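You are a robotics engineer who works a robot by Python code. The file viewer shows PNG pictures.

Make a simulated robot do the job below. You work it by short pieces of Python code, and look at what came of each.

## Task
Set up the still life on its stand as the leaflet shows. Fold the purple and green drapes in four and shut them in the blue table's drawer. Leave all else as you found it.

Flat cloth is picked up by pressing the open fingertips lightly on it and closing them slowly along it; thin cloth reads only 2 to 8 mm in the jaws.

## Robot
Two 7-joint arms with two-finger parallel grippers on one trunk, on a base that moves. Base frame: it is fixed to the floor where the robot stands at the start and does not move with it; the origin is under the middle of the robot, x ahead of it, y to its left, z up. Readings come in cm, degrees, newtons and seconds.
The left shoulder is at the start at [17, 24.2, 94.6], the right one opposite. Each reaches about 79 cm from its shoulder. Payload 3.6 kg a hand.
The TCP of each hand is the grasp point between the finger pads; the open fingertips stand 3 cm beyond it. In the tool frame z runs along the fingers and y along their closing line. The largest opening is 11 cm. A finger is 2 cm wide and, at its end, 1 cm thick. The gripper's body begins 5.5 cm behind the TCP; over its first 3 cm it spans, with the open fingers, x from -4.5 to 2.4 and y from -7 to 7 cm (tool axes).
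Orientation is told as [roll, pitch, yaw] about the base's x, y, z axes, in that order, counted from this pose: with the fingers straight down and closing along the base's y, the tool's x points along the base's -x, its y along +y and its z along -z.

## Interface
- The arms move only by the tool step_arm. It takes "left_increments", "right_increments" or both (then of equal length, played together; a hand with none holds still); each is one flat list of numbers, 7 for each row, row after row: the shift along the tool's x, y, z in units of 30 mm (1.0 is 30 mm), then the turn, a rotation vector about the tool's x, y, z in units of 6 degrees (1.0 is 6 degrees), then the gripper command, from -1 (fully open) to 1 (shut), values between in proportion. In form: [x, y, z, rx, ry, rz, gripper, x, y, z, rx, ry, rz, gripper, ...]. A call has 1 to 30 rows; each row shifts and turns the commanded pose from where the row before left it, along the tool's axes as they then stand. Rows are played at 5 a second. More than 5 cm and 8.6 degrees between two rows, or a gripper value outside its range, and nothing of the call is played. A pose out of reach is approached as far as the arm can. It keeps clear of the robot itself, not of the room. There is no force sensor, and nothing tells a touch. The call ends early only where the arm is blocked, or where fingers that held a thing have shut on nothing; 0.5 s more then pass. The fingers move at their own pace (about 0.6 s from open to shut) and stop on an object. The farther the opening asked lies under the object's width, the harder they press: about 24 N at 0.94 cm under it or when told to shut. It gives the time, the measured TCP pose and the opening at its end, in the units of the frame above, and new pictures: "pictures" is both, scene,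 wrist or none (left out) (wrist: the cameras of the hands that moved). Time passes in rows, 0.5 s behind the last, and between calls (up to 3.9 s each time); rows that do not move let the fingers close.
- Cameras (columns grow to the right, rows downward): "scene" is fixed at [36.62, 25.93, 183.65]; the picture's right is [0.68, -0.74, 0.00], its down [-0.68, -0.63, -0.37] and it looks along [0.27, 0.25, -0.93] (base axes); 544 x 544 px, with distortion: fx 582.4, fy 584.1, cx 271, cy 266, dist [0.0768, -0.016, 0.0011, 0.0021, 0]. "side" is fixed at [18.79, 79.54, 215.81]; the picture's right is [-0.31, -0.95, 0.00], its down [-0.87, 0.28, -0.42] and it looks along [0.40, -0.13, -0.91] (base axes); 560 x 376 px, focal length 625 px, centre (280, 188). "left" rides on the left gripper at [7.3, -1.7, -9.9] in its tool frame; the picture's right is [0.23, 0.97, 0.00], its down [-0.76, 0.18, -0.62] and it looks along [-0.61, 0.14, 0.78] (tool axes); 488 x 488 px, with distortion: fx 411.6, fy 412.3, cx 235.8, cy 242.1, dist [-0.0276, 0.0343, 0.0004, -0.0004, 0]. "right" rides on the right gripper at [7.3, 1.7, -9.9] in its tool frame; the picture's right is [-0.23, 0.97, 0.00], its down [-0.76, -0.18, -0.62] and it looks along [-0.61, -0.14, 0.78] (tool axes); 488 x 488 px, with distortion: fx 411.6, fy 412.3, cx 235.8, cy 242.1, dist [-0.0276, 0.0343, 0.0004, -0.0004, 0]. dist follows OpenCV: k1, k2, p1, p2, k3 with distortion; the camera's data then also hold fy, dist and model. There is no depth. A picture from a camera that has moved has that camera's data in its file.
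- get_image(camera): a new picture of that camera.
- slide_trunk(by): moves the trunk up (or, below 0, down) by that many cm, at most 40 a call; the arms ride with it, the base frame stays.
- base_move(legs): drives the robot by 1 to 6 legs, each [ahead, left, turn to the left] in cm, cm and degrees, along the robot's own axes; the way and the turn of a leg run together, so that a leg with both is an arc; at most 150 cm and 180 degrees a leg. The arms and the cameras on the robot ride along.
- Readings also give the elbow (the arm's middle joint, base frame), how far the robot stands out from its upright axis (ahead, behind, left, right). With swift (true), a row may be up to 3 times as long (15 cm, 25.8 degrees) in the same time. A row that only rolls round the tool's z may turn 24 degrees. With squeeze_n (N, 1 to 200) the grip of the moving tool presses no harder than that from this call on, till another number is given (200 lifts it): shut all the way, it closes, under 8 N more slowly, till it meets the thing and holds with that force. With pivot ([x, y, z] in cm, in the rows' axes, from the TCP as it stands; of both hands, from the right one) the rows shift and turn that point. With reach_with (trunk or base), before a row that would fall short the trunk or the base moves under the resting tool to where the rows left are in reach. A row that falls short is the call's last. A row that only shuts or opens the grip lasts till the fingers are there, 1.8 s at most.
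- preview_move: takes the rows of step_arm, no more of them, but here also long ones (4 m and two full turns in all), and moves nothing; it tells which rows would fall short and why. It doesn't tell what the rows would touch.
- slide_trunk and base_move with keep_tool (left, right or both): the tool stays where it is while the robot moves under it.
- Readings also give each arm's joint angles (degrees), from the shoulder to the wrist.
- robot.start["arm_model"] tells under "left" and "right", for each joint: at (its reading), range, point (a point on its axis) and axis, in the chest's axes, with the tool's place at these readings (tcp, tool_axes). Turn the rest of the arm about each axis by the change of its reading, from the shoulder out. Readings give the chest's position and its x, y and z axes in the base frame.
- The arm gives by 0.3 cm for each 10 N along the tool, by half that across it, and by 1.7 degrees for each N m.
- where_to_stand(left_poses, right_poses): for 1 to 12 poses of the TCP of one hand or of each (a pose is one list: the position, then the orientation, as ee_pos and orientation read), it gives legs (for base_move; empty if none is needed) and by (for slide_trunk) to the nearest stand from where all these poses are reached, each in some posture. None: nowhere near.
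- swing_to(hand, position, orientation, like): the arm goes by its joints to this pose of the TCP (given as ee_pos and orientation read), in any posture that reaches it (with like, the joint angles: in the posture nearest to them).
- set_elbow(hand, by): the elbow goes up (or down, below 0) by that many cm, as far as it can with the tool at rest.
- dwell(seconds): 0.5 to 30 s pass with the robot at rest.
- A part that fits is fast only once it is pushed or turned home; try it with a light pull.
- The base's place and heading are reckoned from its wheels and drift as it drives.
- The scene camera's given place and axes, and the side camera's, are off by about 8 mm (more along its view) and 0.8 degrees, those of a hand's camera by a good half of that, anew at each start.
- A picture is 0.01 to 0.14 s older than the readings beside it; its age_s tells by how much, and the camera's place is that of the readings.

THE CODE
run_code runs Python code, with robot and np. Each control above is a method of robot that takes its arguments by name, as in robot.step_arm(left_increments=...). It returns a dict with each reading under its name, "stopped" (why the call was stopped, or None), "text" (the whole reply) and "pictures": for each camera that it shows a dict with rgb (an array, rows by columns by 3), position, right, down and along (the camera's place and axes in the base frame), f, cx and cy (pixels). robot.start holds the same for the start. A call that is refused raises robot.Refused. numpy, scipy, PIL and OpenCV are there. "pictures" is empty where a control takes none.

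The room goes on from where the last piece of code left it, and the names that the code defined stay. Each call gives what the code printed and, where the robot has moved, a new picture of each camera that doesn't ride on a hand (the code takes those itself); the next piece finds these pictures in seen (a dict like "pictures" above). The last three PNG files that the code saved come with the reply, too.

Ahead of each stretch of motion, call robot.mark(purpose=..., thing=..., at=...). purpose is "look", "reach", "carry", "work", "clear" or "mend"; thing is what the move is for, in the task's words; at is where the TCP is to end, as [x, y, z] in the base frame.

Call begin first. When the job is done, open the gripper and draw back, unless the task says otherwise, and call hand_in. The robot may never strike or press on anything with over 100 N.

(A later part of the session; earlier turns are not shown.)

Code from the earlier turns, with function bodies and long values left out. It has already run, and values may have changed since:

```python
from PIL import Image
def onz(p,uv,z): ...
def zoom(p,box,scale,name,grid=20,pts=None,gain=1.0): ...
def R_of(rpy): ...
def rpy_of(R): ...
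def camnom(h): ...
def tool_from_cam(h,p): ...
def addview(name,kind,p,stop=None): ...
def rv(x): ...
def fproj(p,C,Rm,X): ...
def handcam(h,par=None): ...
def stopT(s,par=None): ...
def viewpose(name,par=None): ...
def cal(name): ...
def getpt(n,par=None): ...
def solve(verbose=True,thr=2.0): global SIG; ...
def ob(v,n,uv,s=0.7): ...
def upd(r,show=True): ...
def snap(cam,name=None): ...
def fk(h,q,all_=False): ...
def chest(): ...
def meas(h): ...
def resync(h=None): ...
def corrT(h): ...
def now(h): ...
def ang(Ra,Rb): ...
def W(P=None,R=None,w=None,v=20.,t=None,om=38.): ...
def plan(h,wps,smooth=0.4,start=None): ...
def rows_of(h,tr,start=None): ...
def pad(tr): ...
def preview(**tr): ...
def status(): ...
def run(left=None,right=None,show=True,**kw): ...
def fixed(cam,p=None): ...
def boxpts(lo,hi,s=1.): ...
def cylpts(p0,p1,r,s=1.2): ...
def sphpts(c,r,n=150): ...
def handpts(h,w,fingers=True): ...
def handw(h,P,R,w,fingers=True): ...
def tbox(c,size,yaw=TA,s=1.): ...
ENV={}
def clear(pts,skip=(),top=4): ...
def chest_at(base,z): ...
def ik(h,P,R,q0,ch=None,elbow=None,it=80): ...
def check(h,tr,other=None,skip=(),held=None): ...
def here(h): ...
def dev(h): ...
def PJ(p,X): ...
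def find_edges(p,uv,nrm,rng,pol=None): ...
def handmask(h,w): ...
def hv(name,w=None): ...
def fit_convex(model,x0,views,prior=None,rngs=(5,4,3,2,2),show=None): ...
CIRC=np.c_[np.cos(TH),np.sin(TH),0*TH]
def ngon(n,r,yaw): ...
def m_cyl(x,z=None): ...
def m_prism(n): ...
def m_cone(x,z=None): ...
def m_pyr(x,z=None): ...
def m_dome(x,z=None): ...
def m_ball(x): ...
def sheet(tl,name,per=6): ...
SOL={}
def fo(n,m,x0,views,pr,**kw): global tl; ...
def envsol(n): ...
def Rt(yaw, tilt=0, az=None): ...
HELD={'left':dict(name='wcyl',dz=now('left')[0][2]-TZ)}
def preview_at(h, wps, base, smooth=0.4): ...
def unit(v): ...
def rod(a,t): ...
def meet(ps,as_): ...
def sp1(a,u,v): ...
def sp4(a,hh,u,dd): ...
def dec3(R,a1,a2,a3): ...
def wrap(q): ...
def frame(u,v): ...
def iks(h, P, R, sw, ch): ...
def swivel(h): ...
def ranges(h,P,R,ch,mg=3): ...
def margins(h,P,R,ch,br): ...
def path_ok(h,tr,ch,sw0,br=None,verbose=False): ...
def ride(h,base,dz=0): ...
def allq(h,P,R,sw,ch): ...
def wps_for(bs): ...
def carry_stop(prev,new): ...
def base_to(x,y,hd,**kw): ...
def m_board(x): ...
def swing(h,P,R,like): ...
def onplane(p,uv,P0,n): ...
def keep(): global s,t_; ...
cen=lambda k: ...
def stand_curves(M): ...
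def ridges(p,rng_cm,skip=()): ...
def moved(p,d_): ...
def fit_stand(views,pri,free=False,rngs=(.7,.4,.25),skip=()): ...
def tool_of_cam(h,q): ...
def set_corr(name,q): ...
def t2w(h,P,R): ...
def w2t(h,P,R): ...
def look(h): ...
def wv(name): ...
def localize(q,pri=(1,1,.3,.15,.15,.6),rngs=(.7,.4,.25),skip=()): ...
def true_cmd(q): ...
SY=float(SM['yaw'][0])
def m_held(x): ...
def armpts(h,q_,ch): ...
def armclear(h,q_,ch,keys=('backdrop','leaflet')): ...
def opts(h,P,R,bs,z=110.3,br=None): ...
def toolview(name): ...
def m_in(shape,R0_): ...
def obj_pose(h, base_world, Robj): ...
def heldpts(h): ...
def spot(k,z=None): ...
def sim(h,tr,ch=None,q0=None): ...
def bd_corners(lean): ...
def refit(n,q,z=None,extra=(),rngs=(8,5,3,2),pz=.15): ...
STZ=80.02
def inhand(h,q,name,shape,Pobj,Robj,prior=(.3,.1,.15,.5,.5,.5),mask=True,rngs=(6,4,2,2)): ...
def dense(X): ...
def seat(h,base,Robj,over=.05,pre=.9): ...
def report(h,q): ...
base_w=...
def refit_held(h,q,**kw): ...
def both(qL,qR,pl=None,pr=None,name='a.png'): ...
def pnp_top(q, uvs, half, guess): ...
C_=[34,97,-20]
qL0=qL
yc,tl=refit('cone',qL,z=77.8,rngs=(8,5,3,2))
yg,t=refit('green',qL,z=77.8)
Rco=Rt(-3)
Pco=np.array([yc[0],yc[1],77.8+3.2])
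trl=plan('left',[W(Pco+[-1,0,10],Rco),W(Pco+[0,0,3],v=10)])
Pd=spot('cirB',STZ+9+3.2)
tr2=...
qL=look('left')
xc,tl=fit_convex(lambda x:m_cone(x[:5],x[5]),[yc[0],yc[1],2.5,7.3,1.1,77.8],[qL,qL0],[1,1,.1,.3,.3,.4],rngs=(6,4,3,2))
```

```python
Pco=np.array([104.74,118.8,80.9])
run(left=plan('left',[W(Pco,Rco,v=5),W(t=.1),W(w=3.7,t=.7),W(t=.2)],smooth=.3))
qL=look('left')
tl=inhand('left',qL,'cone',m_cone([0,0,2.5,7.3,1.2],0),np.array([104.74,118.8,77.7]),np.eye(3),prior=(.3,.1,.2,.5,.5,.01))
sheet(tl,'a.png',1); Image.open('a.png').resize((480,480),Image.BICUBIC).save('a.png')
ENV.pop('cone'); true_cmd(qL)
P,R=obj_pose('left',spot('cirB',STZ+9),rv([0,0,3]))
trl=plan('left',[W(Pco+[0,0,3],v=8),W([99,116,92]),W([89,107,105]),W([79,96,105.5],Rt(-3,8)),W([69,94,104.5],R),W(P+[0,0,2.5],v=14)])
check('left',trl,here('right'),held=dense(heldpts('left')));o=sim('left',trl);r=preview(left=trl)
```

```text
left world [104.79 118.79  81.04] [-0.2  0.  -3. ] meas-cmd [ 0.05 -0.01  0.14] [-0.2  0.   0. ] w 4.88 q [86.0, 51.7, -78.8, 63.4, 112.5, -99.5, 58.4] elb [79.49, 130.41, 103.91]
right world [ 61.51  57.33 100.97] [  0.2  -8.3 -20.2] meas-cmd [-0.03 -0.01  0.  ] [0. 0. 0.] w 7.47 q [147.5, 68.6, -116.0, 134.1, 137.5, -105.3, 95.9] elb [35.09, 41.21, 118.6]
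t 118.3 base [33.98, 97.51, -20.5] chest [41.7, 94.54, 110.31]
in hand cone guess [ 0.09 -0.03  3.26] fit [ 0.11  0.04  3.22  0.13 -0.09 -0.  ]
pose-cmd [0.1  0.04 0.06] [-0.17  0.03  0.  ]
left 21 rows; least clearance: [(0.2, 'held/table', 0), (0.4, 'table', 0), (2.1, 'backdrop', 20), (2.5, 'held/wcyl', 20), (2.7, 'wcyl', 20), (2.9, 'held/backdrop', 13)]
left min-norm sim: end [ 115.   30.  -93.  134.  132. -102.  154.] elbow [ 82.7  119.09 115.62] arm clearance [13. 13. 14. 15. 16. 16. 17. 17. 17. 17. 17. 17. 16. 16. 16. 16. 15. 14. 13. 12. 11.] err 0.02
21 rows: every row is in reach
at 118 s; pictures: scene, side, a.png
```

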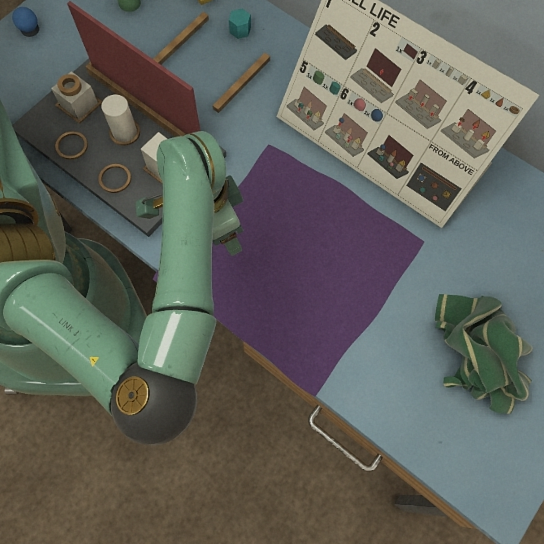

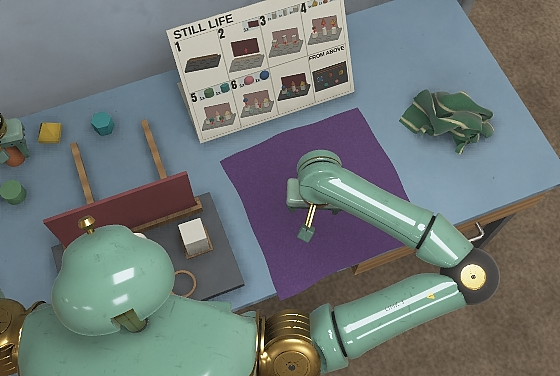

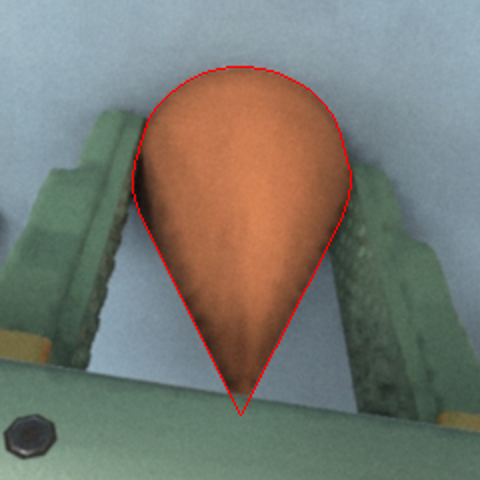

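```python
robot.mark(purpose='carry',thing='orange cone',at=P.tolist())
run(left=trl,show=False); qL=localize(look('left'),pri=(1,1,.3,.15,.15,.6),skip=('rail1',)); true_cmd(qL)
tl=refit_held('left',qL,prior=(.3,.1,.15,.5,.5,.01)); report('left',qL)
zoom(qL,(0,0,488,400),2,'a.png',grid=0,pts=np.vstack([qL['ridge'],PJ(qL,CIRC[::2]*2.5+spot('cirB',STZ+9))]))
```

```text
n 58 rms 0.25 [-0.03 -0.29  0.16 -0.11  0.02 -0.07] {'cirB': (24, 0.52), 'sqL': (14, 0.47), 'rail-1': (11, 0.96), 'sqR': (9, 0.47)}
pose-cmd [-0.11 -0.18 -0.23] [ 0.3  -0.19  0.  ]
in hand cone guess [0.11 0.04 3.22] fit [ 0.12  0.05  3.21 -0.    0.06 -0.  ]
cone base [68.89 93.5  91.45] [ 0.2  -0.11  2.93] give [0. 0. 0.]
at 123 s; pictures: scene, side, a.png
```

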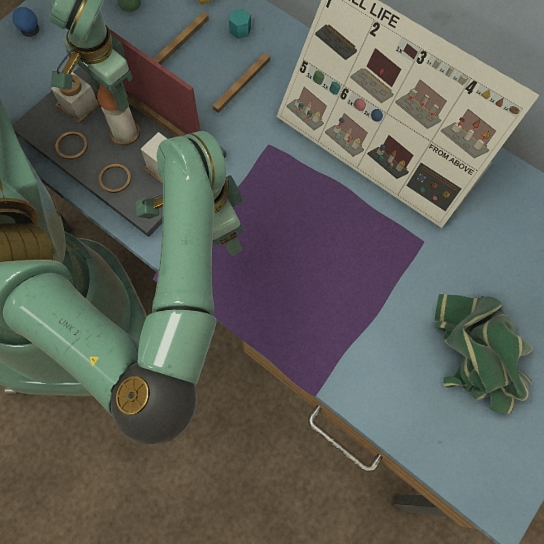

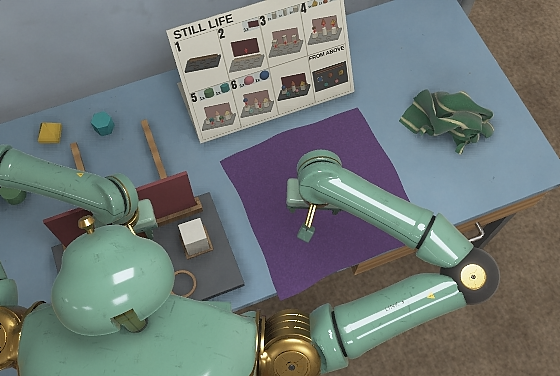

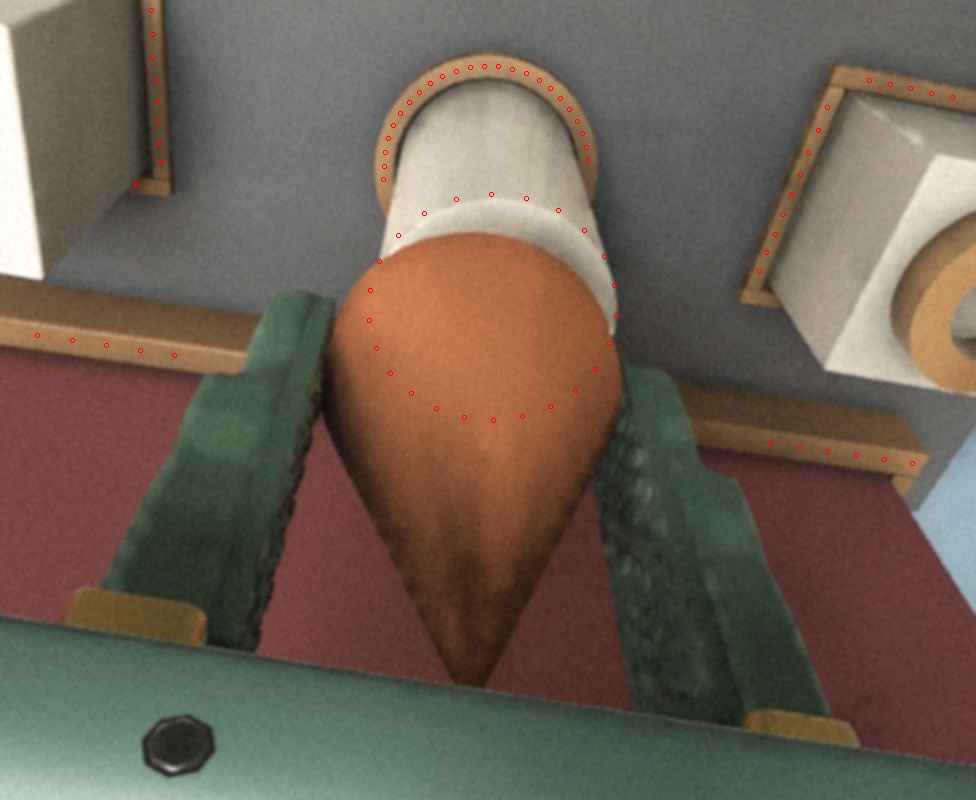

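```python
coneP=np.array([69.07,94.0,STZ+9])
run(left=seat('left',coneP,rv([0,0,3]),over=-.08),show=False); qL=look('left'); report('left',qL)
zoom(qL,(60,0,420,330),2,'a.png',grid=0)
```

```text
cone base [69.19 93.98 89.05] [ 0.19 -0.04  2.91] give [ 0.11 -0.04  0.11]
at 125 s; pictures: scene, side, a.png
```

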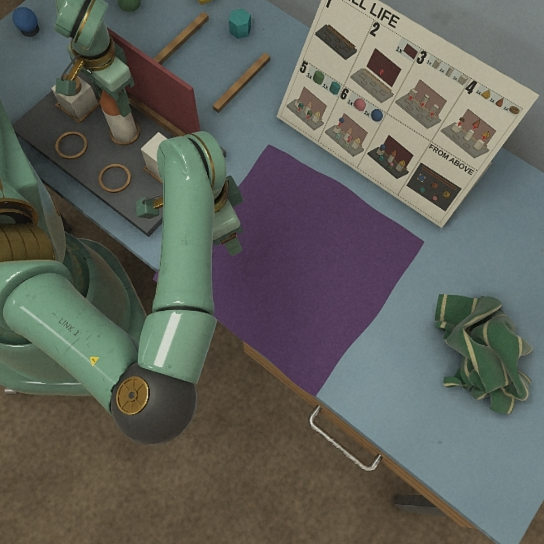

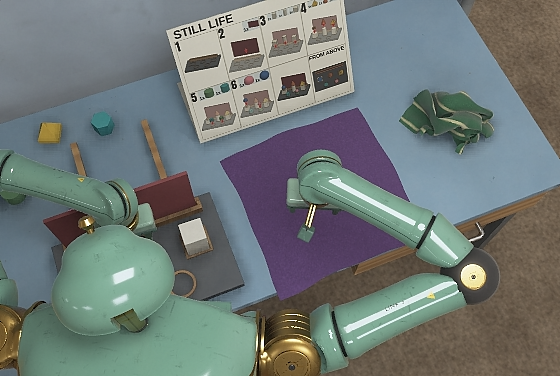

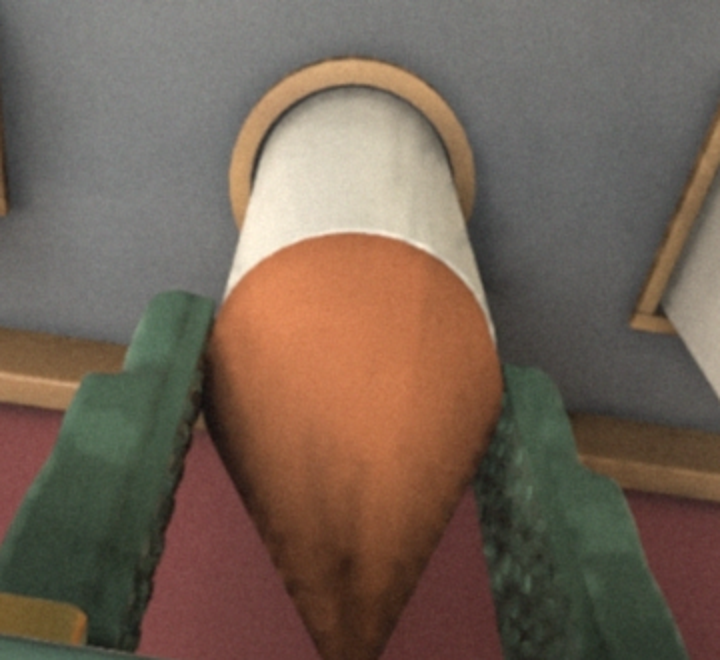

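```python
HELD.pop('left'); ENV['cone']=dense(m_cone([coneP[0],coneP[1],2.5,7.3,1.2],coneP[2]))
Pl,Rl=now('left'); Rpy=Rt(-16.4); Ppy=np.array([108.5,109.3,81.0])
robot.mark(purpose='reach',thing='yellow pyramid',at=Ppy.tolist())
trl=plan('left',[W(Pl+[0,0,.05],w=8,t=.7),W(Pl+[-.3,0,7],v=12),W([70,94.5,104.5]),W([82,98,105],Rt(-5,6)),W(Ppy+[-3,0,12],Rpy,w=7.3),W(Ppy+[0,0,3.3],v=12)])
check('left',trl[3:],here('right'));o=sim('left',trl);r=preview(left=trl)
if 'every row' in r['text']:
    run(left=trl,show=False); qL=look('left'); true_cmd(qL)
    xp,tl=fit_convex(lambda x:m_pyr(x[:6],x[6]),[108.5,109.3,2.5,5.7,73.6,1.2,77.8],[qL],[1,1,.02,.3,3,.2,.3],rngs=(8,6,4,3,2)); print(xp)
    sheet(tl,'a.png',1); Image.open('a.png').resize((480,480),Image.BICUBIC).save('a.png')
```

```text
left 21 rows; least clearance: [(1.1, 'cone', 0), (1.2, 'wcyl', 0), (1.7, 'backdrop', 0), (2.2, 'pyr', 20), (3.3, 'table', 20), (3.6, 'st1', 20)]
left min-norm sim: end [  91.   33.  -75.   45.  111. -107.   47.] elbow [ 82.61 120.77 104.67] arm clearance [ 9.  9.  9.  9. 10. 12. 14. 15. 16. 17. 16. 16. 16. 16. 15. 15. 14. 13. 12. 11. 10.  9.  8.  7.] err 0.02
24 rows: every row is in reach
pose-cmd [ 0.01  0.08 -0.08] [-0.06  0.32  0.01]
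[108.61 109.09   2.5    5.96  73.27   1.19  77.79]
at 130 s; pictures: scene, side, a.png
```

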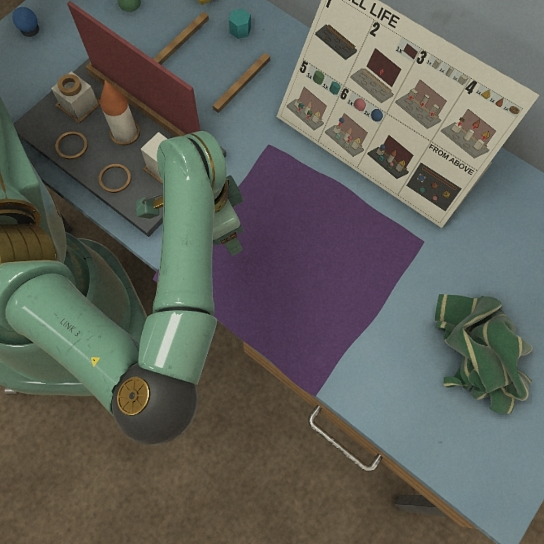

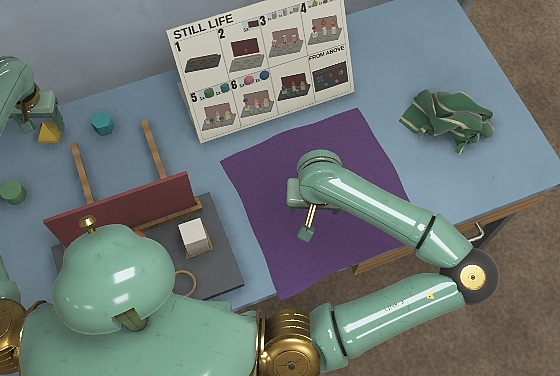

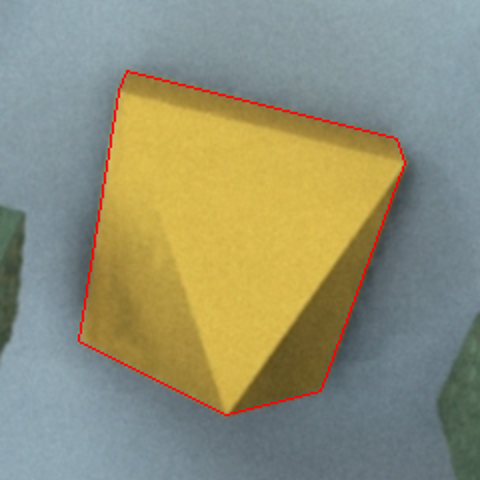

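```python
Rpy=Rt(xp[4]-90); Ppy=np.array([xp[0],xp[1],xp[6]+3.2])
run(left=plan('left',[W(Ppy,Rpy,v=5),W(t=.1),W(w=3.7,t=.7),W(t=.2)],smooth=.3))
qL=look('left'); true_cmd(qL); ENV.pop('pyr')
tl=inhand('left',qL,'pyr',m_pyr([0,0,2.5,5.96,0,1.2],0),np.r_[xp[:2],xp[6]],rv([0,0,xp[4]-90]),prior=(.3,.1,.2,.5,.5,.5))
pyrP=np.array([68.85,81.93,STZ+7.4]); P,R=obj_pose('left',pyrP,rv([0,0,SY]))
trl=plan('left',[W(Ppy+[0,0,3],v=8),W([102,106,92]),W([90,96,105]),W([79,86,105.5],Rt(-3,6)),W([68.7,81.9,104.5],R),W(P+[0,0,2.5],v=14)])
check('left',trl,here('right'),held=dense(heldpts('left')));o=sim('left',trl);print(swivel('left'),np.array([k[0] for k in o]).max(0));r=preview(left=trl)
```

```text
left world [108.65 109.05  81.1 ] [ -0.1  -0.  -16.7] meas-cmd [ 0.03 -0.04  0.11] [-0.1 -0.  -0. ] w 4.92 q [88.9, 32.0, -75.7, 41.8, 109.0, -102.3, 43.8] elb [82.61, 120.0, 103.08]
right world [ 61.52  57.31 100.95] [  0.2  -8.3 -20.2] meas-cmd [-0.02 -0.03 -0.02] [0. 0. 0.] w 7.47 q [148.3, 68.6, -115.8, 134.1, 138.4, -105.9, 96.1] elb [35.09, 41.1, 118.31]
t 132.4 base [33.98, 97.51, -20.5] chest [41.83, 94.47, 109.99]
pose-cmd [0.1  0.03 0.02] [-0.1  -0.03 -0.01]
in hand pyr guess [ 0.09 -0.06  3.22] fit [ 0.12  0.02  3.24  0.42  0.29 -0.01]
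left 23 rows; least clearance: [(0.2, 'held/table', 0), (0.4, 'table', 0), (2.5, 'held/box', 22), (2.8, 'box', 22), (2.9, 'held/st1', 0), (3.0, 'held/backdrop', 14)]
left min-norm sim: end [117.   9. -98. 112. 130. -96. 154.] elbow [ 81.32 107.33 116.45] arm clearance [ 6.  7.  8.  9. 10. 11. 12. 12. 13. 13. 14. 14. 14. 14. 14. 15. 15. 15. 14. 13. 12. 11. 10.] err 0.01
-10.312215957140472 [130.15  43.51 -75.6  111.67 148.87 -96.42 154.  ]
23 rows: every row is in reach
at 132 s; pictures: scene, side
```

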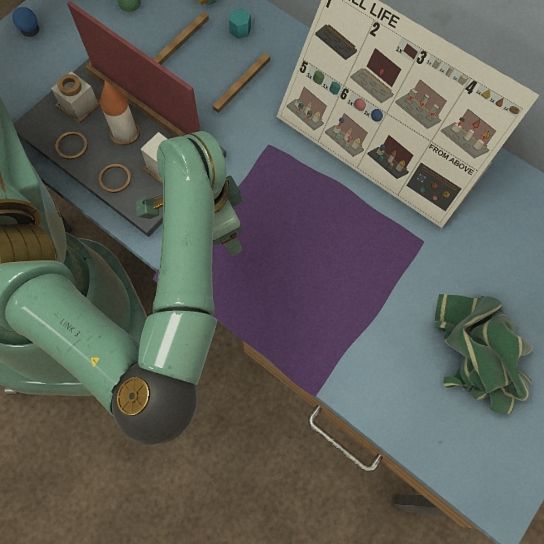

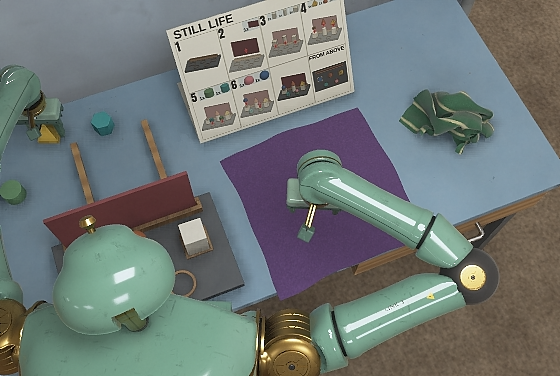

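```python
robot.mark(purpose='carry',thing='yellow pyramid',at=P.tolist())
run(left=trl,show=False); qL=localize(look('left'),pri=(1,1,.3,.15,.15,.4),skip=('rail1',)); true_cmd(qL)
tl=refit_held('left',qL); report('left',qL)
zoom(qL,(0,0,488,400),2,'a.png',grid=20,pts=np.vstack([qL['ridge'],PJ(qL,ngon(4,2.5,SY)+pyrP)]))
```

```text
n 46 rms 0.34 [ 0.03 -0.07 -0.09  0.05 -0.05  0.11] {'cirB': (25, 0.52), 'cirFR': (3, 0.52), 'rail-1': (3, 0.98), 'sqR': (15, 0.46)}
pose-cmd [-0.06 -0.14 -0.21] [0.18 0.   0.11]
in hand pyr guess [0.12 0.02 3.24] fit [ 0.13  0.04  3.23 -0.1  -0.02  0.1 ]
pyr base [68.83 81.76 89.65] [ 0.33 -0.08  3.93] give [0. 0. 0.]
at 137 s; pictures: scene, side, a.png
```

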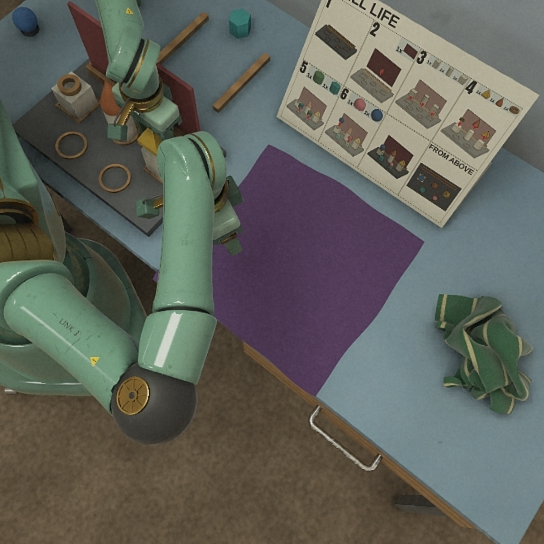

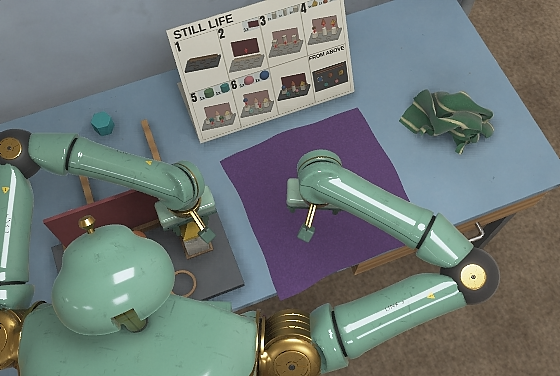

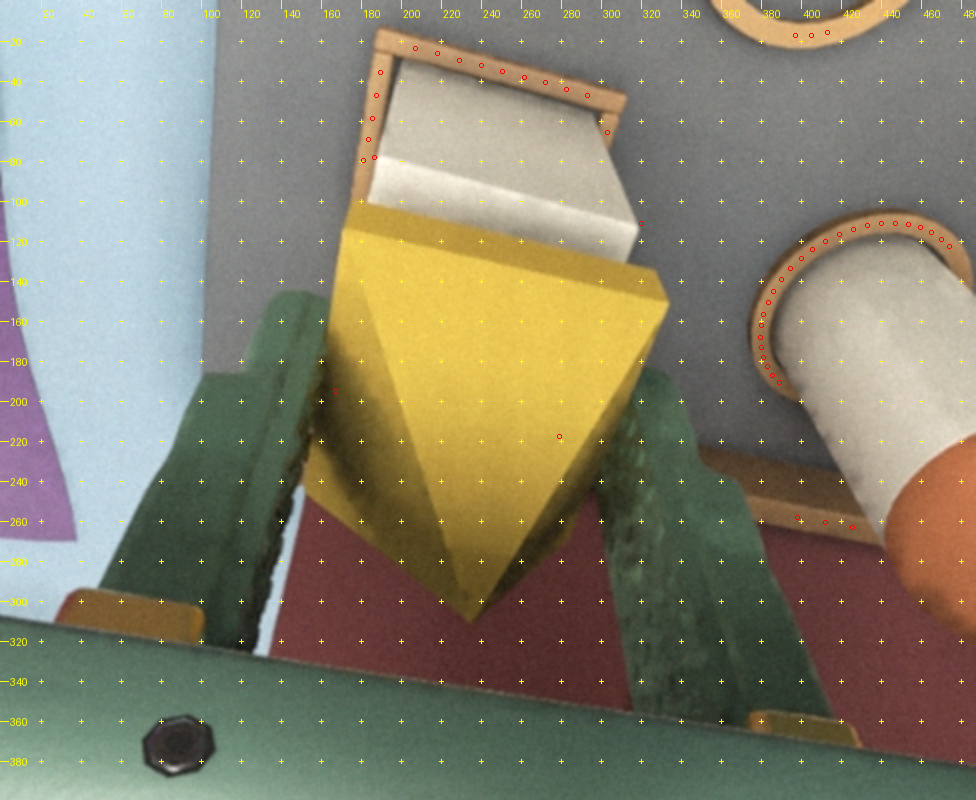

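```python
cc=onz(qL,np.array([(189.3,77.2),(318.3,113)]),STZ+7.4); yw=np.degrees(np.arctan2(-(cc[1]-cc[0])[0],(cc[1]-cc[0])[1])); pyrP=cc.mean(0)+2.48*rv([0,0,yw])[:,0]; print(pyrP,yw)
run(left=seat('left',pyrP,rv([0,0,yw]),over=-.1),show=False); qL=look('left'); report('left',qL)
zoom(qL,(60,0,420,330),2,'a.png',grid=0)
```

```text
[68.85 81.88 87.42] 2.16901697965648
pyr base [68.89 81.88 87.48] [-0.01 -0.19  2.08] give [0.02 0.01 0.16]
at 139 s; pictures: scene, side, a.png
```

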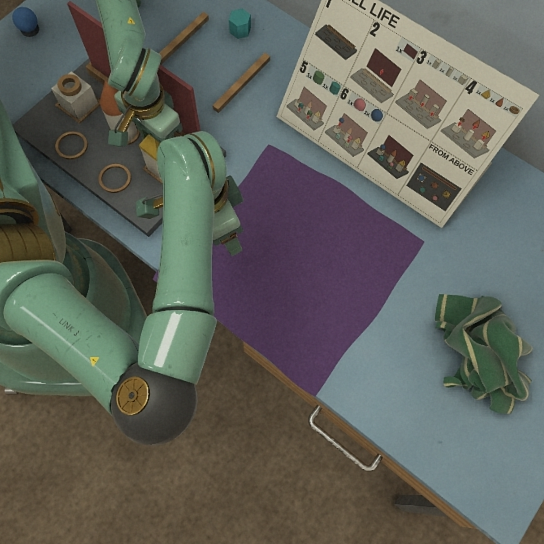

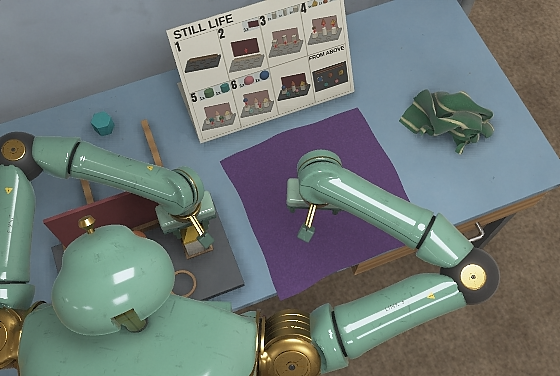

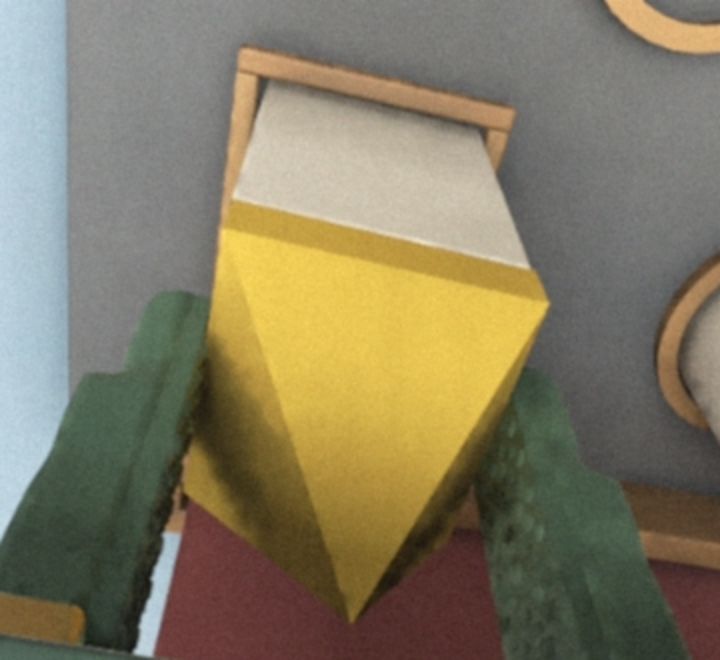

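```python
HELD.pop('left'); ENV['pyr']=dense(m_pyr([pyrP[0],pyrP[1],2.5,6,yw,1.2],pyrP[2]))
Pl,Rl=now('left')
robot.mark(purpose='reach',thing='green cylinder and teal prism',at=[94.4,119.9,82])
trl=plan('left',[W(Pl+[0,0,.1],w=8,t=.7),W(Pl+[-.3,0,7],v=12),W([69.5,82.5,104.5]),W([80,96,105.5],Rt(0,6)),W([88,112,103]),W([91,119.5,95],Rt(-5,10))])
trr=plan('right',[W(t=1.),W([80,55,106],Rt(-2,10))])
check('left',trl[3:],trr[3:]);o=sim('left',trl);check('right',trr);o=sim('right',trr);r=preview(left=trl,right=trr)
D_=[34,103,11]
for nm,h,P,R in(('green','left',[94.2,119.9,82],Rt(-5,10)),('hex','right',[105.9,95.9,82],Rt(30,10)),('hex','right',[105.9,95.9,82],Rt(-30,10))):
    print(nm,opts(h,np.array(P,float),R,D_))
```

```text
left 19 rows; least clearance: [(1.2, 'box', 0), (1.2, 'pyr', 0), (3.0, 'backdrop', 0), (4.4, 'cone', 0), (9.0, 'wcyl', 4), (10.7, 'other hand', 3)]
left min-norm sim: end [ 109.   80.  -89.  117.  121. -108.   85.] elbow [ 70.29 141.91 110.65] arm clearance [ 8.  8.  8.  8. 10. 11. 12. 14. 15. 15. 16. 16. 16. 17. 17. 18. 18. 19. 19. 18. 17. 17.] err 0.0
right 12 rows; least clearance: [(19.2, 'backdrop', 8), (19.8, 'table', 0), (20.0, 'pyr', 0), (20.5, 'box', 0), (23.1, 'leaflet', 11)]
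right min-norm sim: end [ 133.   42. -107.   89.  140. -104.   59.] elbow [ 48.92  45.8  121.55] arm clearance [31. 31. 31. 31. 31. 30. 30. 30. 30. 31. 31. 32.] err 0.01
22 rows: every row is in reach
green L=52.3 | -10: m36 c14 (98,-96,70) | 10: m35 c14 (107,-81,67) | 30: m25 c14 (119,-66,62) | 50: m7 c14 (134,-53,52) | 70: -
hex L=55.9 | -10: m46 c-1 (101,-91,39) | 10: m45 c2 (114,-79,35) | 30: m24 c6 (129,-67,29) | 50: m4 c8 (147,-58,20) | 70: -
hex L=56.8 | -10: m41 c-1 (98,-100,104) | 10: m41 c2 (111,-88,101) | 30: m25 c5 (125,-77,97) | 50: m5 c8 (141,-67,89) | 70: -
at 139 s; pictures: scene, side
```

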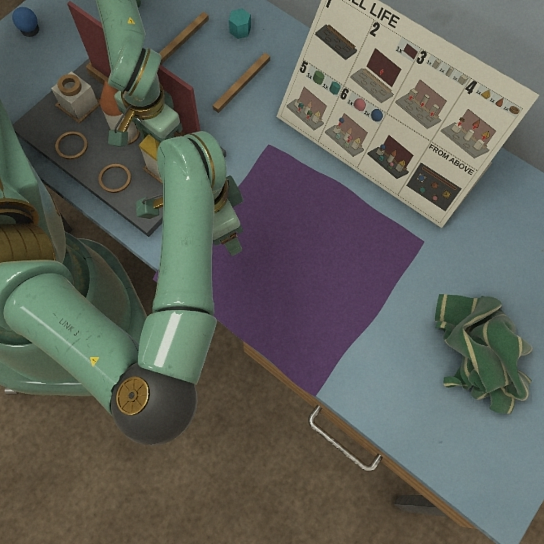

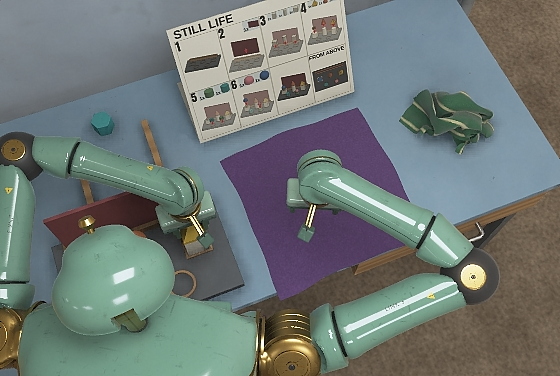

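```python
run(left=trl,right=trr,show=False)
r=base_w(*D_,keep_tool='left'); status(); print(swivel('right'))
qL=look('left');qR=look('right');true_cmd(qL);true_cmd(qR)
SOL['hex']=(m_prism(6),np.array([106.1,96.0,2.18,4.0,0.3])); SOL['green']=(m_cyl,np.array([94.3,119.9,2.5,3.45]))
yg,tl=refit('green',qL,z=77.8); yh,t=refit('hex',qR,z=77.8); tl+=t; qL0,qR0=qL,qR
Rgr=Rt(-5,10);Pgr=np.array([yg[0],yg[1],77.8+2.6])-1.5*Rgr[:,2]; Rhx=Rt(yh[3]+30,10);Phx=np.array([yh[0],yh[1],77.8+2.8])-1.5*Rhx[:,2]
trl=plan('left',[W(Pgr+[0,0,4.5],Rgr,v=12)]);trr=plan('right',[W(Phx+[-1,0,10],Rhx),W(Phx+[0,0,5],v=12)])
check('right',trr,trl);o=sim('right',trr);check('left',trl)
sheet(tl,'a.png',2)
```

```text
left world [ 91.4  118.34  95.05] [ 0.1 -9.9 -5.8] meas-cmd [0. 0. 0.] [0. 0. 0.] w 7.92 q [106.2, 18.6, -87.1, 82.7, 118.3, -105.9, 82.2] elb [69.91, 140.3, 111.4]
right world [ 95.13  88.86 105.99] [ -0.2 -10.   27.3] meas-cmd [0. 0. 0.] [0. 0. 0.] w 7.47 q [132.8, 42.2, -105.6, 88.8, 139.3, -104.6, 59.8] elb [72.9, 65.5, 121.4]
t 149.3 base [34.53, 103.17, 8.4] chest [42.7, 104.43, 110.27]
11.48940392878573
pose-cmd [ 0.04  0.05 -0.06] [-0.1  -0.03 -0.03]
pose-cmd [-0.07  0.03  0.02] [-0.06  0.02 -0.06]
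green [ 94.44 119.52  77.7    0.  ] was [ 94.3  119.9    2.5    3.45]
hex [106.18  96.31  77.8   -0.13] was [106.1   96.     2.18   4.     0.3 ]
right 9 rows; least clearance: [(2.6, 'hex', 8), (5.9, 'table', 8), (6.3, 'st1', 8), (7.8, 'st2', 8), (11.0, 'leaflet', 2), (11.4, 'other hand', 6)]
right min-norm sim: end [ 105.   19. -103.   51.  121.  -85.   35.] elbow [ 79.37  77.83 109.86] arm clearance [18. 17. 15. 13. 10.  8.  6.  5.  5.] err 0.02
left 6 rows; least clearance: [(2.3, 'green', 5), (5.2, 'table', 5), (8.9, 'backdrop', 1), (10.5, 'dome', 4)]
at 149 s; pictures: scene, side, a.png
```

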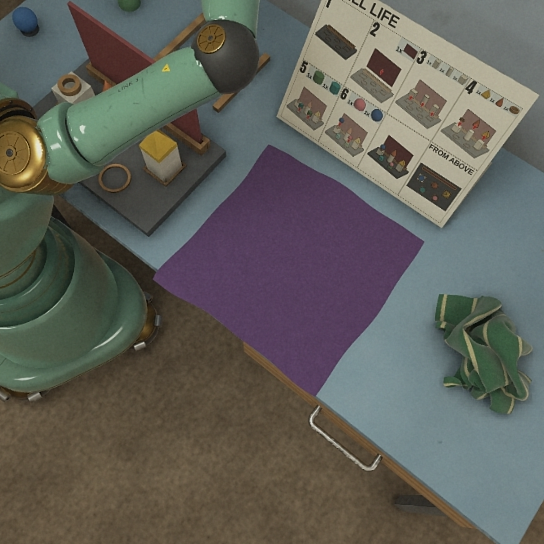

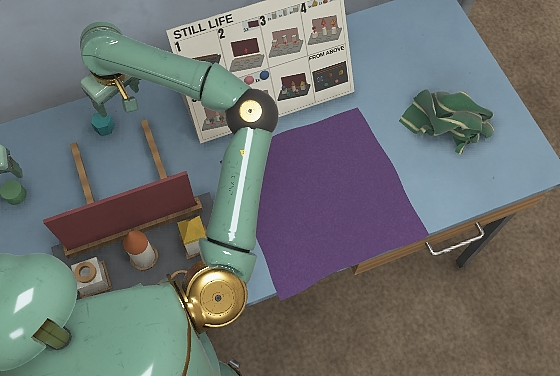

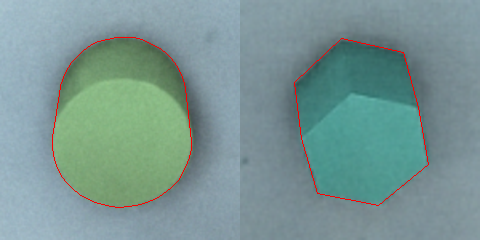

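```python
r=upd(robot.set_elbow(hand='right',by=6),False); print(swivel('right'),dev('right'))
trl=plan('left',[W(t=.6),W(Pgr+[0,0,4.5],Rgr,v=12),W(Pgr,v=7),W(t=.1),W(w=3.7,t=.6),W(t=.2)],smooth=.3)
trr=plan('right',[W(Phx+[-1,0,10],Rhx),W(Phx+[0,0,4],v=12),W(Phx,v=7),W(t=.1),W(w=3,t=.6),W(t=.2)],smooth=.3)
o=sim('right',trr);r=preview(left=trl,right=trr)
if 'every row' in r['text'] and min(k[3] for k in o)>4:
    run(left=trl,right=trr); qL=look('left');qR=look('right');true_cmd(qL);true_cmd(qR)
    tl=inhand('left',qL,'green',m_cyl([0,0,2.5,3.45],0),yg[:3],np.eye(3),prior=(.3,.1,.2,.5,.5,.01),rngs=(10,6,4,2,2))
    tl+=inhand('right',qR,'hex',m_prism(6)([0,0,2.18,4,0],0),yh[:3],rv([0,0,yh[3]]),mask=False,rngs=(10,6,4,2,2))
    sheet(tl,'a.png',2); Image.open('a.png').resize((960,480),Image.BICUBIC).save('a.png')
```

```text
30.397127644125717 [ 0.08 -0.01 -0.06]
right min-norm sim: end [ 107.   14. -125.   47.  135.  -69.   26.] elbow [ 79.5   80.06 110.28] arm clearance [21. 20. 18. 16. 13. 11. 10.  8.  7.  6.  6.  5.  5.  5.  5.  5.  5.] err 0.02
17 rows: every row is in reach
left world [ 94.07 119.56  81.95] [ 0.3 -9.9 -5.3] meas-cmd [-0.1   0.02  0.08] [ 0.3  0.1 -0.2] w 4.88 q [91.6, 15.4, -88.3, 71.7, 100.5, -92.9, 70.5] elb [70.01, 138.59, 103.5]
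right world [106.    96.17  82.14] [  0.2 -10.1  30. ] meas-cmd [ 0.04 -0.01  0.06] [0.2 0.1 0.2] w 4.37 q [105.2, 16.1, -117.9, 47.5, 129.3, -72.2, 27.7] elb [79.52, 79.39, 109.29]
t 155.2 base [34.52, 103.17, 8.4] chest [42.69, 104.48, 110.23]
pose-cmd [-0.03  0.06  0.  ] [ 0.27  0.02 -0.2 ]
pose-cmd [-0.02  0.02  0.07] [0.2  0.06 0.18]
in hand green guess [ 0.43 -0.08  4.17] fit [ 0.4   0.03  4.08  0.05  0.05 -0.  ]
in hand hex guess [ 0.49 -0.04  4.32] fit [ 0.4  -0.02  4.33  0.07 -2.66 -0.06]
at 155 s; pictures: scene, side, a.png
```

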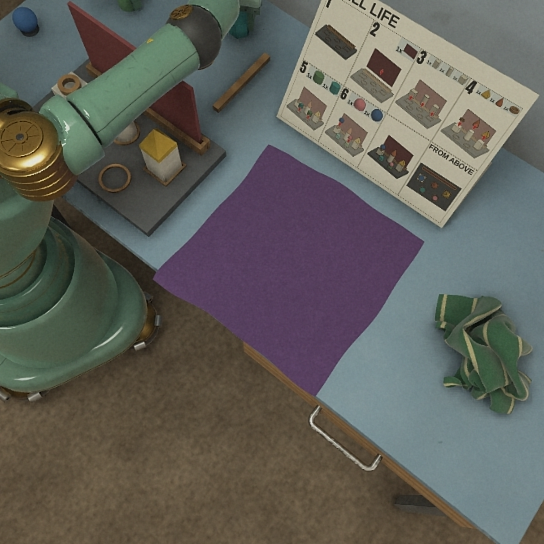

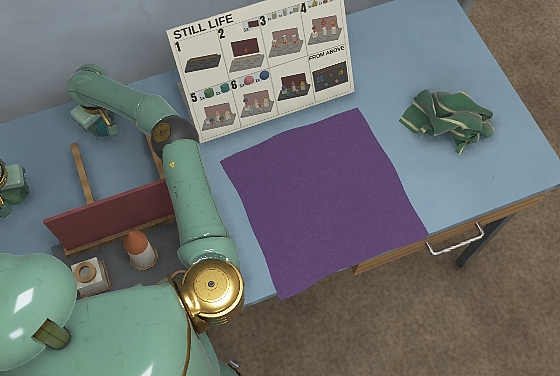

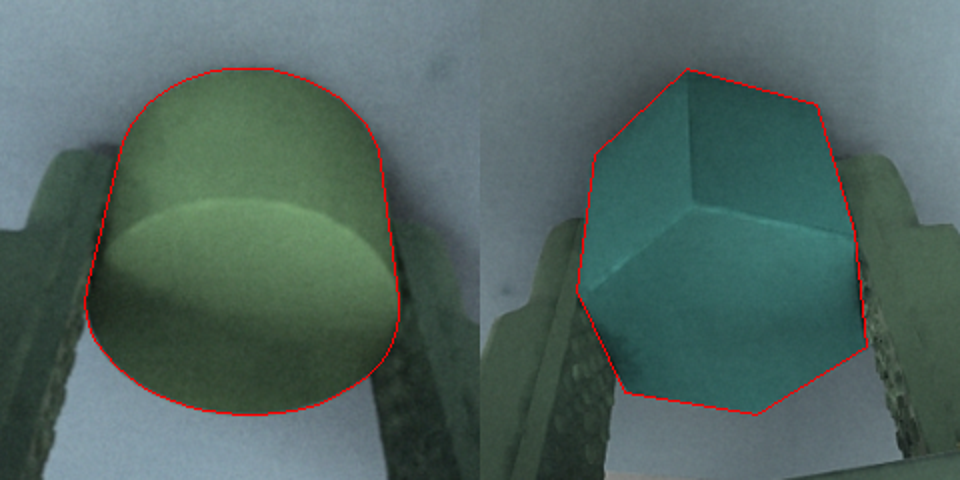

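```python
R0_=qR['R'].T@rv([0,0,yh[3]]); tv=toolview(qR['name']); tv['mask']=handmask('right',30)
xi,tl=fit_convex(lambda x:m_prism(6)([0,0,x[5],x[3],x[4]],0)@R0_.T+x[:3],[.45,0,4.32,4.1,0,2.18],[tv],[.3,.1,.2,.5,1,.01],rngs=(4,3,2,2)); print(xi)
HELD['right'].update(p=xi[:3],R=R0_,shape=m_prism(6)([0,0,xi[5],xi[3],xi[4]],0))
ENV.pop('hex');ENV.pop('green')
Pl,Rl=now('left');Pr,Rr=now('right')
Pg_,Rg_=obj_pose('left',spot('cirFR'),rv([0,0,SY+5])); Ph_,Rh_=obj_pose('right',spot('cirFL'),rv([0,0,SY-30+yh[3]-yh[3]]))
print(Pg_,rpy_of(Rg_),Ph_,rpy_of(Rh_))
E_=[19,97,4]
print(opts('left',Pg_,Rg_,E_));print(opts('right',Ph_,Rh_,E_))
robot.mark(purpose='carry',thing='green cylinder and teal prism',at=Pg_.tolist())
trl=plan('left',[W(Pl+[0,0,4],v=10),W([88,122,95]),W([80,124,106],Rt(6,10))])
trr=plan('right',[W(Pr+[0,0,4],v=10),W([99,93,97]),W([88,88,107],Rt(8,10))])
check('right',trr,trl,held=dense(heldpts('right')));o=sim('right',trr);check('left',trl,held=heldpts('left'));o=sim('left',trl);r=preview(left=trl,right=trr)
```

```text
[ 0.51 -0.01  4.09  3.82  0.17  2.18]
[59.93 87.29 84.11] [  0.32 -10.01   3.55] [59.23 99.34 84.13] [  0.21 -10.04   3.95]
L=45.5 | -10: m13 c12 (105,-115,140) | 10: m11 c13 (108,-95,134) | 30: m7 c16 (114,-76,128) | 50: m0 c16 (123,-58,119) | 70: -
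L=35.8 | -10: m25 c11 (105,-117,142) | 10: m25 c13 (102,-94,136) | 30: m25 c15 (102,-72,132) | 50: m16 c15 (104,-51,126) | 70: m6 c15 (111,-30,117)
right 12 rows; least clearance: [(0.5, 'held/table', 0), (1.5, 'table', 0), (5.1, 'st1', 0), (5.3, 'held/st1', 0), (6.9, 'held/st2', 0), (7.1, 'st2', 0)]
right min-norm sim: end [ 156.   43. -129.  107.  144.  -91.   79.] elbow [ 67.29  64.05 128.06] arm clearance [ 5.  5.  7.  9. 12. 14. 17. 18. 20. 22. 23. 23.] err 0.02
left 11 rows; least clearance: [(0.3, 'held/table', 0), (1.2, 'table', 0), (9.7, 'backdrop', 4), (9.9, 'dome', 0), (11.4, 'held/dome', 0), (12.1, 'st1', 0)]
left min-norm sim: end [ 126.   36.  -90.  109.  140. -114.  107.] elbow [ 63.07 148.28 120.06] arm clearance [14. 14. 14. 15. 15. 17. 18. 20. 22. 24. 25.] err 0.02
12 rows: every row is in reach
at 155 s; pictures: scene, side
```

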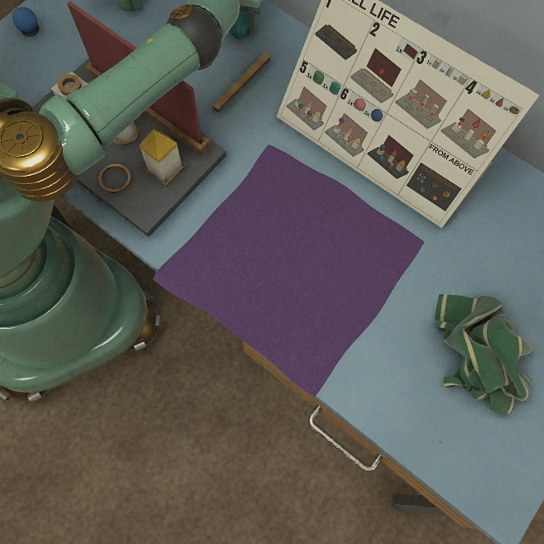

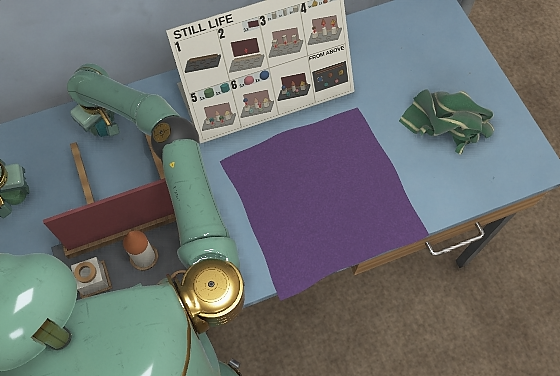

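```python
run(left=trl,right=trr,show=False)
r=base_w(*E_); status()
trl=plan('left',[W([60,106,101]),W([58.5,90,93],Rg_),W(Pg_+[-.2,0,2.2],v=12)])
check('left',trl,here('right'),held=heldpts('left'));o=sim('left',trl);r=preview(left=trl)
if 'every row' in r['text']:
    run(left=trl,show=False); qL=localize(look('left'),pri=(1,1,.3,.15,.15,.6),rngs=(1,.6,.3,.25),skip=('rail1',)); true_cmd(qL)
    tl=refit_held('left',qL,prior=(.3,.1,.15,.5,.5,.01)); report('left',qL); print(spot('cirFR'))
    zoom(qL,(0,0,488,400),2,'a.png',grid=0,pts=qL['ridge'])
```

```text
left world [ 67.19 113.44 106.04] [ -0.2 -10.    0.8] meas-cmd [0. 0. 0.] [0. 0. 0.] w 4.88 q [126.4, 36.4, -90.3, 109.2, 140.0, -113.3, 107.2] elb [52.4, 139.61, 120.28]
right world [ 71.73  76.95 106.96] [ -0.1 -10.1   2.3] meas-cmd [0. 0. 0.] [0. 0. 0.] w 4.37 q [148.8, 45.8, -118.8, 106.8, 142.2, -98.6, 85.2] elb [49.89, 54.3, 125.6]
t 159.7 base [19.77, 97.21, 2.9] chest [27.99, 97.88, 110.31]
left 13 rows; least clearance: [(2.6, 'held/stand', 12), (3.6, 'stand', 12), (4.2, 'held/table', 12), (4.2, 'pyr', 12), (4.4, 'cone', 12), (4.4, 'held/box', 12)]
left min-norm sim: end [ 108.  -11. -103.   95.  112.  -94.  134.] elbow [ 59.03 115.14 111.82] arm clearance [23. 23. 23. 23. 22. 21. 21. 20. 19. 17. 16. 15. 15.] err 0.02
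13 rows: every row is in reach
n 66 rms 0.22 [-0.17  0.17 -0.08  0.3  -0.58  0.05] {'sqL': (10, 0.52), 'cirFR': (22, 0.52), 'cirFL': (22, 0.53), 'cirB': (6, 0.52), 'sqR': (6, 0.48)}
pose-cmd [ 0.03  0.09 -0.11] [-0.27  0.05 -0.27]
in hand green guess [0.4  0.03 4.08] fit [0.41 0.04 4.07 0.04 0.19 0.  ]
green base [60.01 87.68 82.14] [-0.06 -0.33  8.57] give [0. 0. 0.]
[60.24 87.36 80.02]
at 163 s; pictures: scene, side, a.png
```

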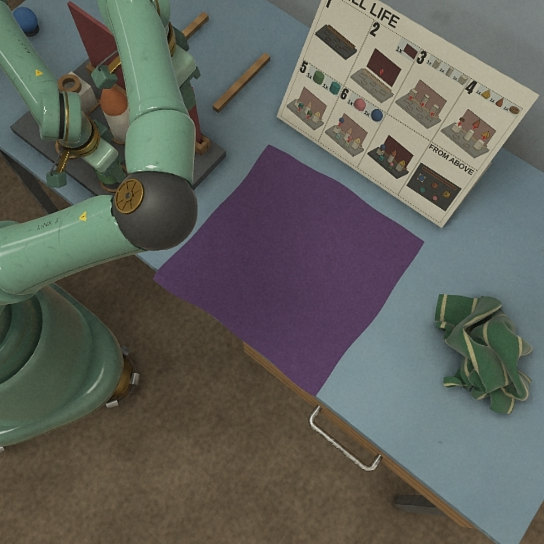

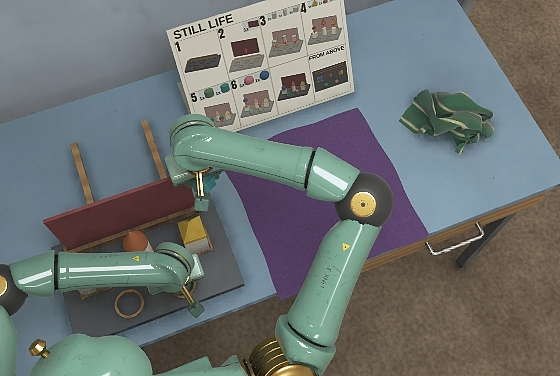

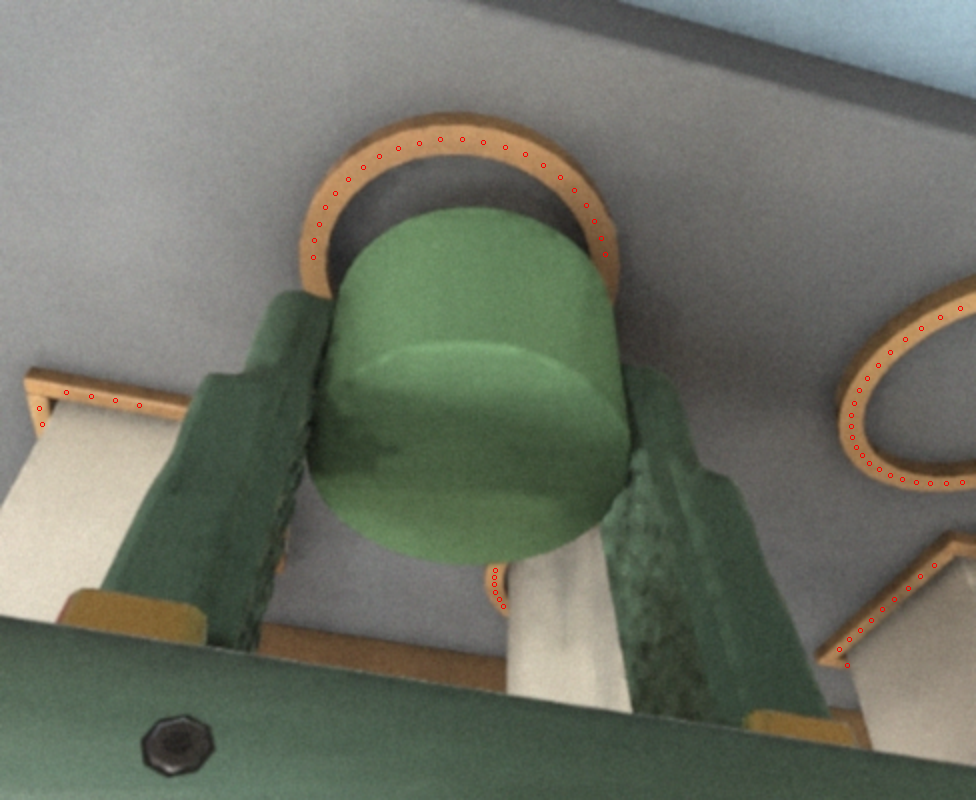

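```python
run(left=seat('left',spot('cirFR'),rv([0,0,8.6]),over=-.05),show=False)
qL=localize(look('left'),pri=(.2,.2,.15,.1,.1,.2),rngs=(.3,.25),skip=('rail1',)); report('left',qL)
zoom(qL,(60,0,420,330),2,'a.png',grid=0)
```

```text
n 62 rms 0.31 [-0.    0.01 -0.03  0.04 -0.02 -0.03] {'sqL': (9, 0.52), 'cirFR': (20, 0.52), 'cirFL': (15, 0.53), 'cirB': (14, 0.52), 'sqR': (4, 0.49)}
green base [60.29 87.37 79.94] [ 0.28 -0.02  8.84] give [ 0.05 -0.03 -0.01]
at 165 s; pictures: scene, side, a.png
```

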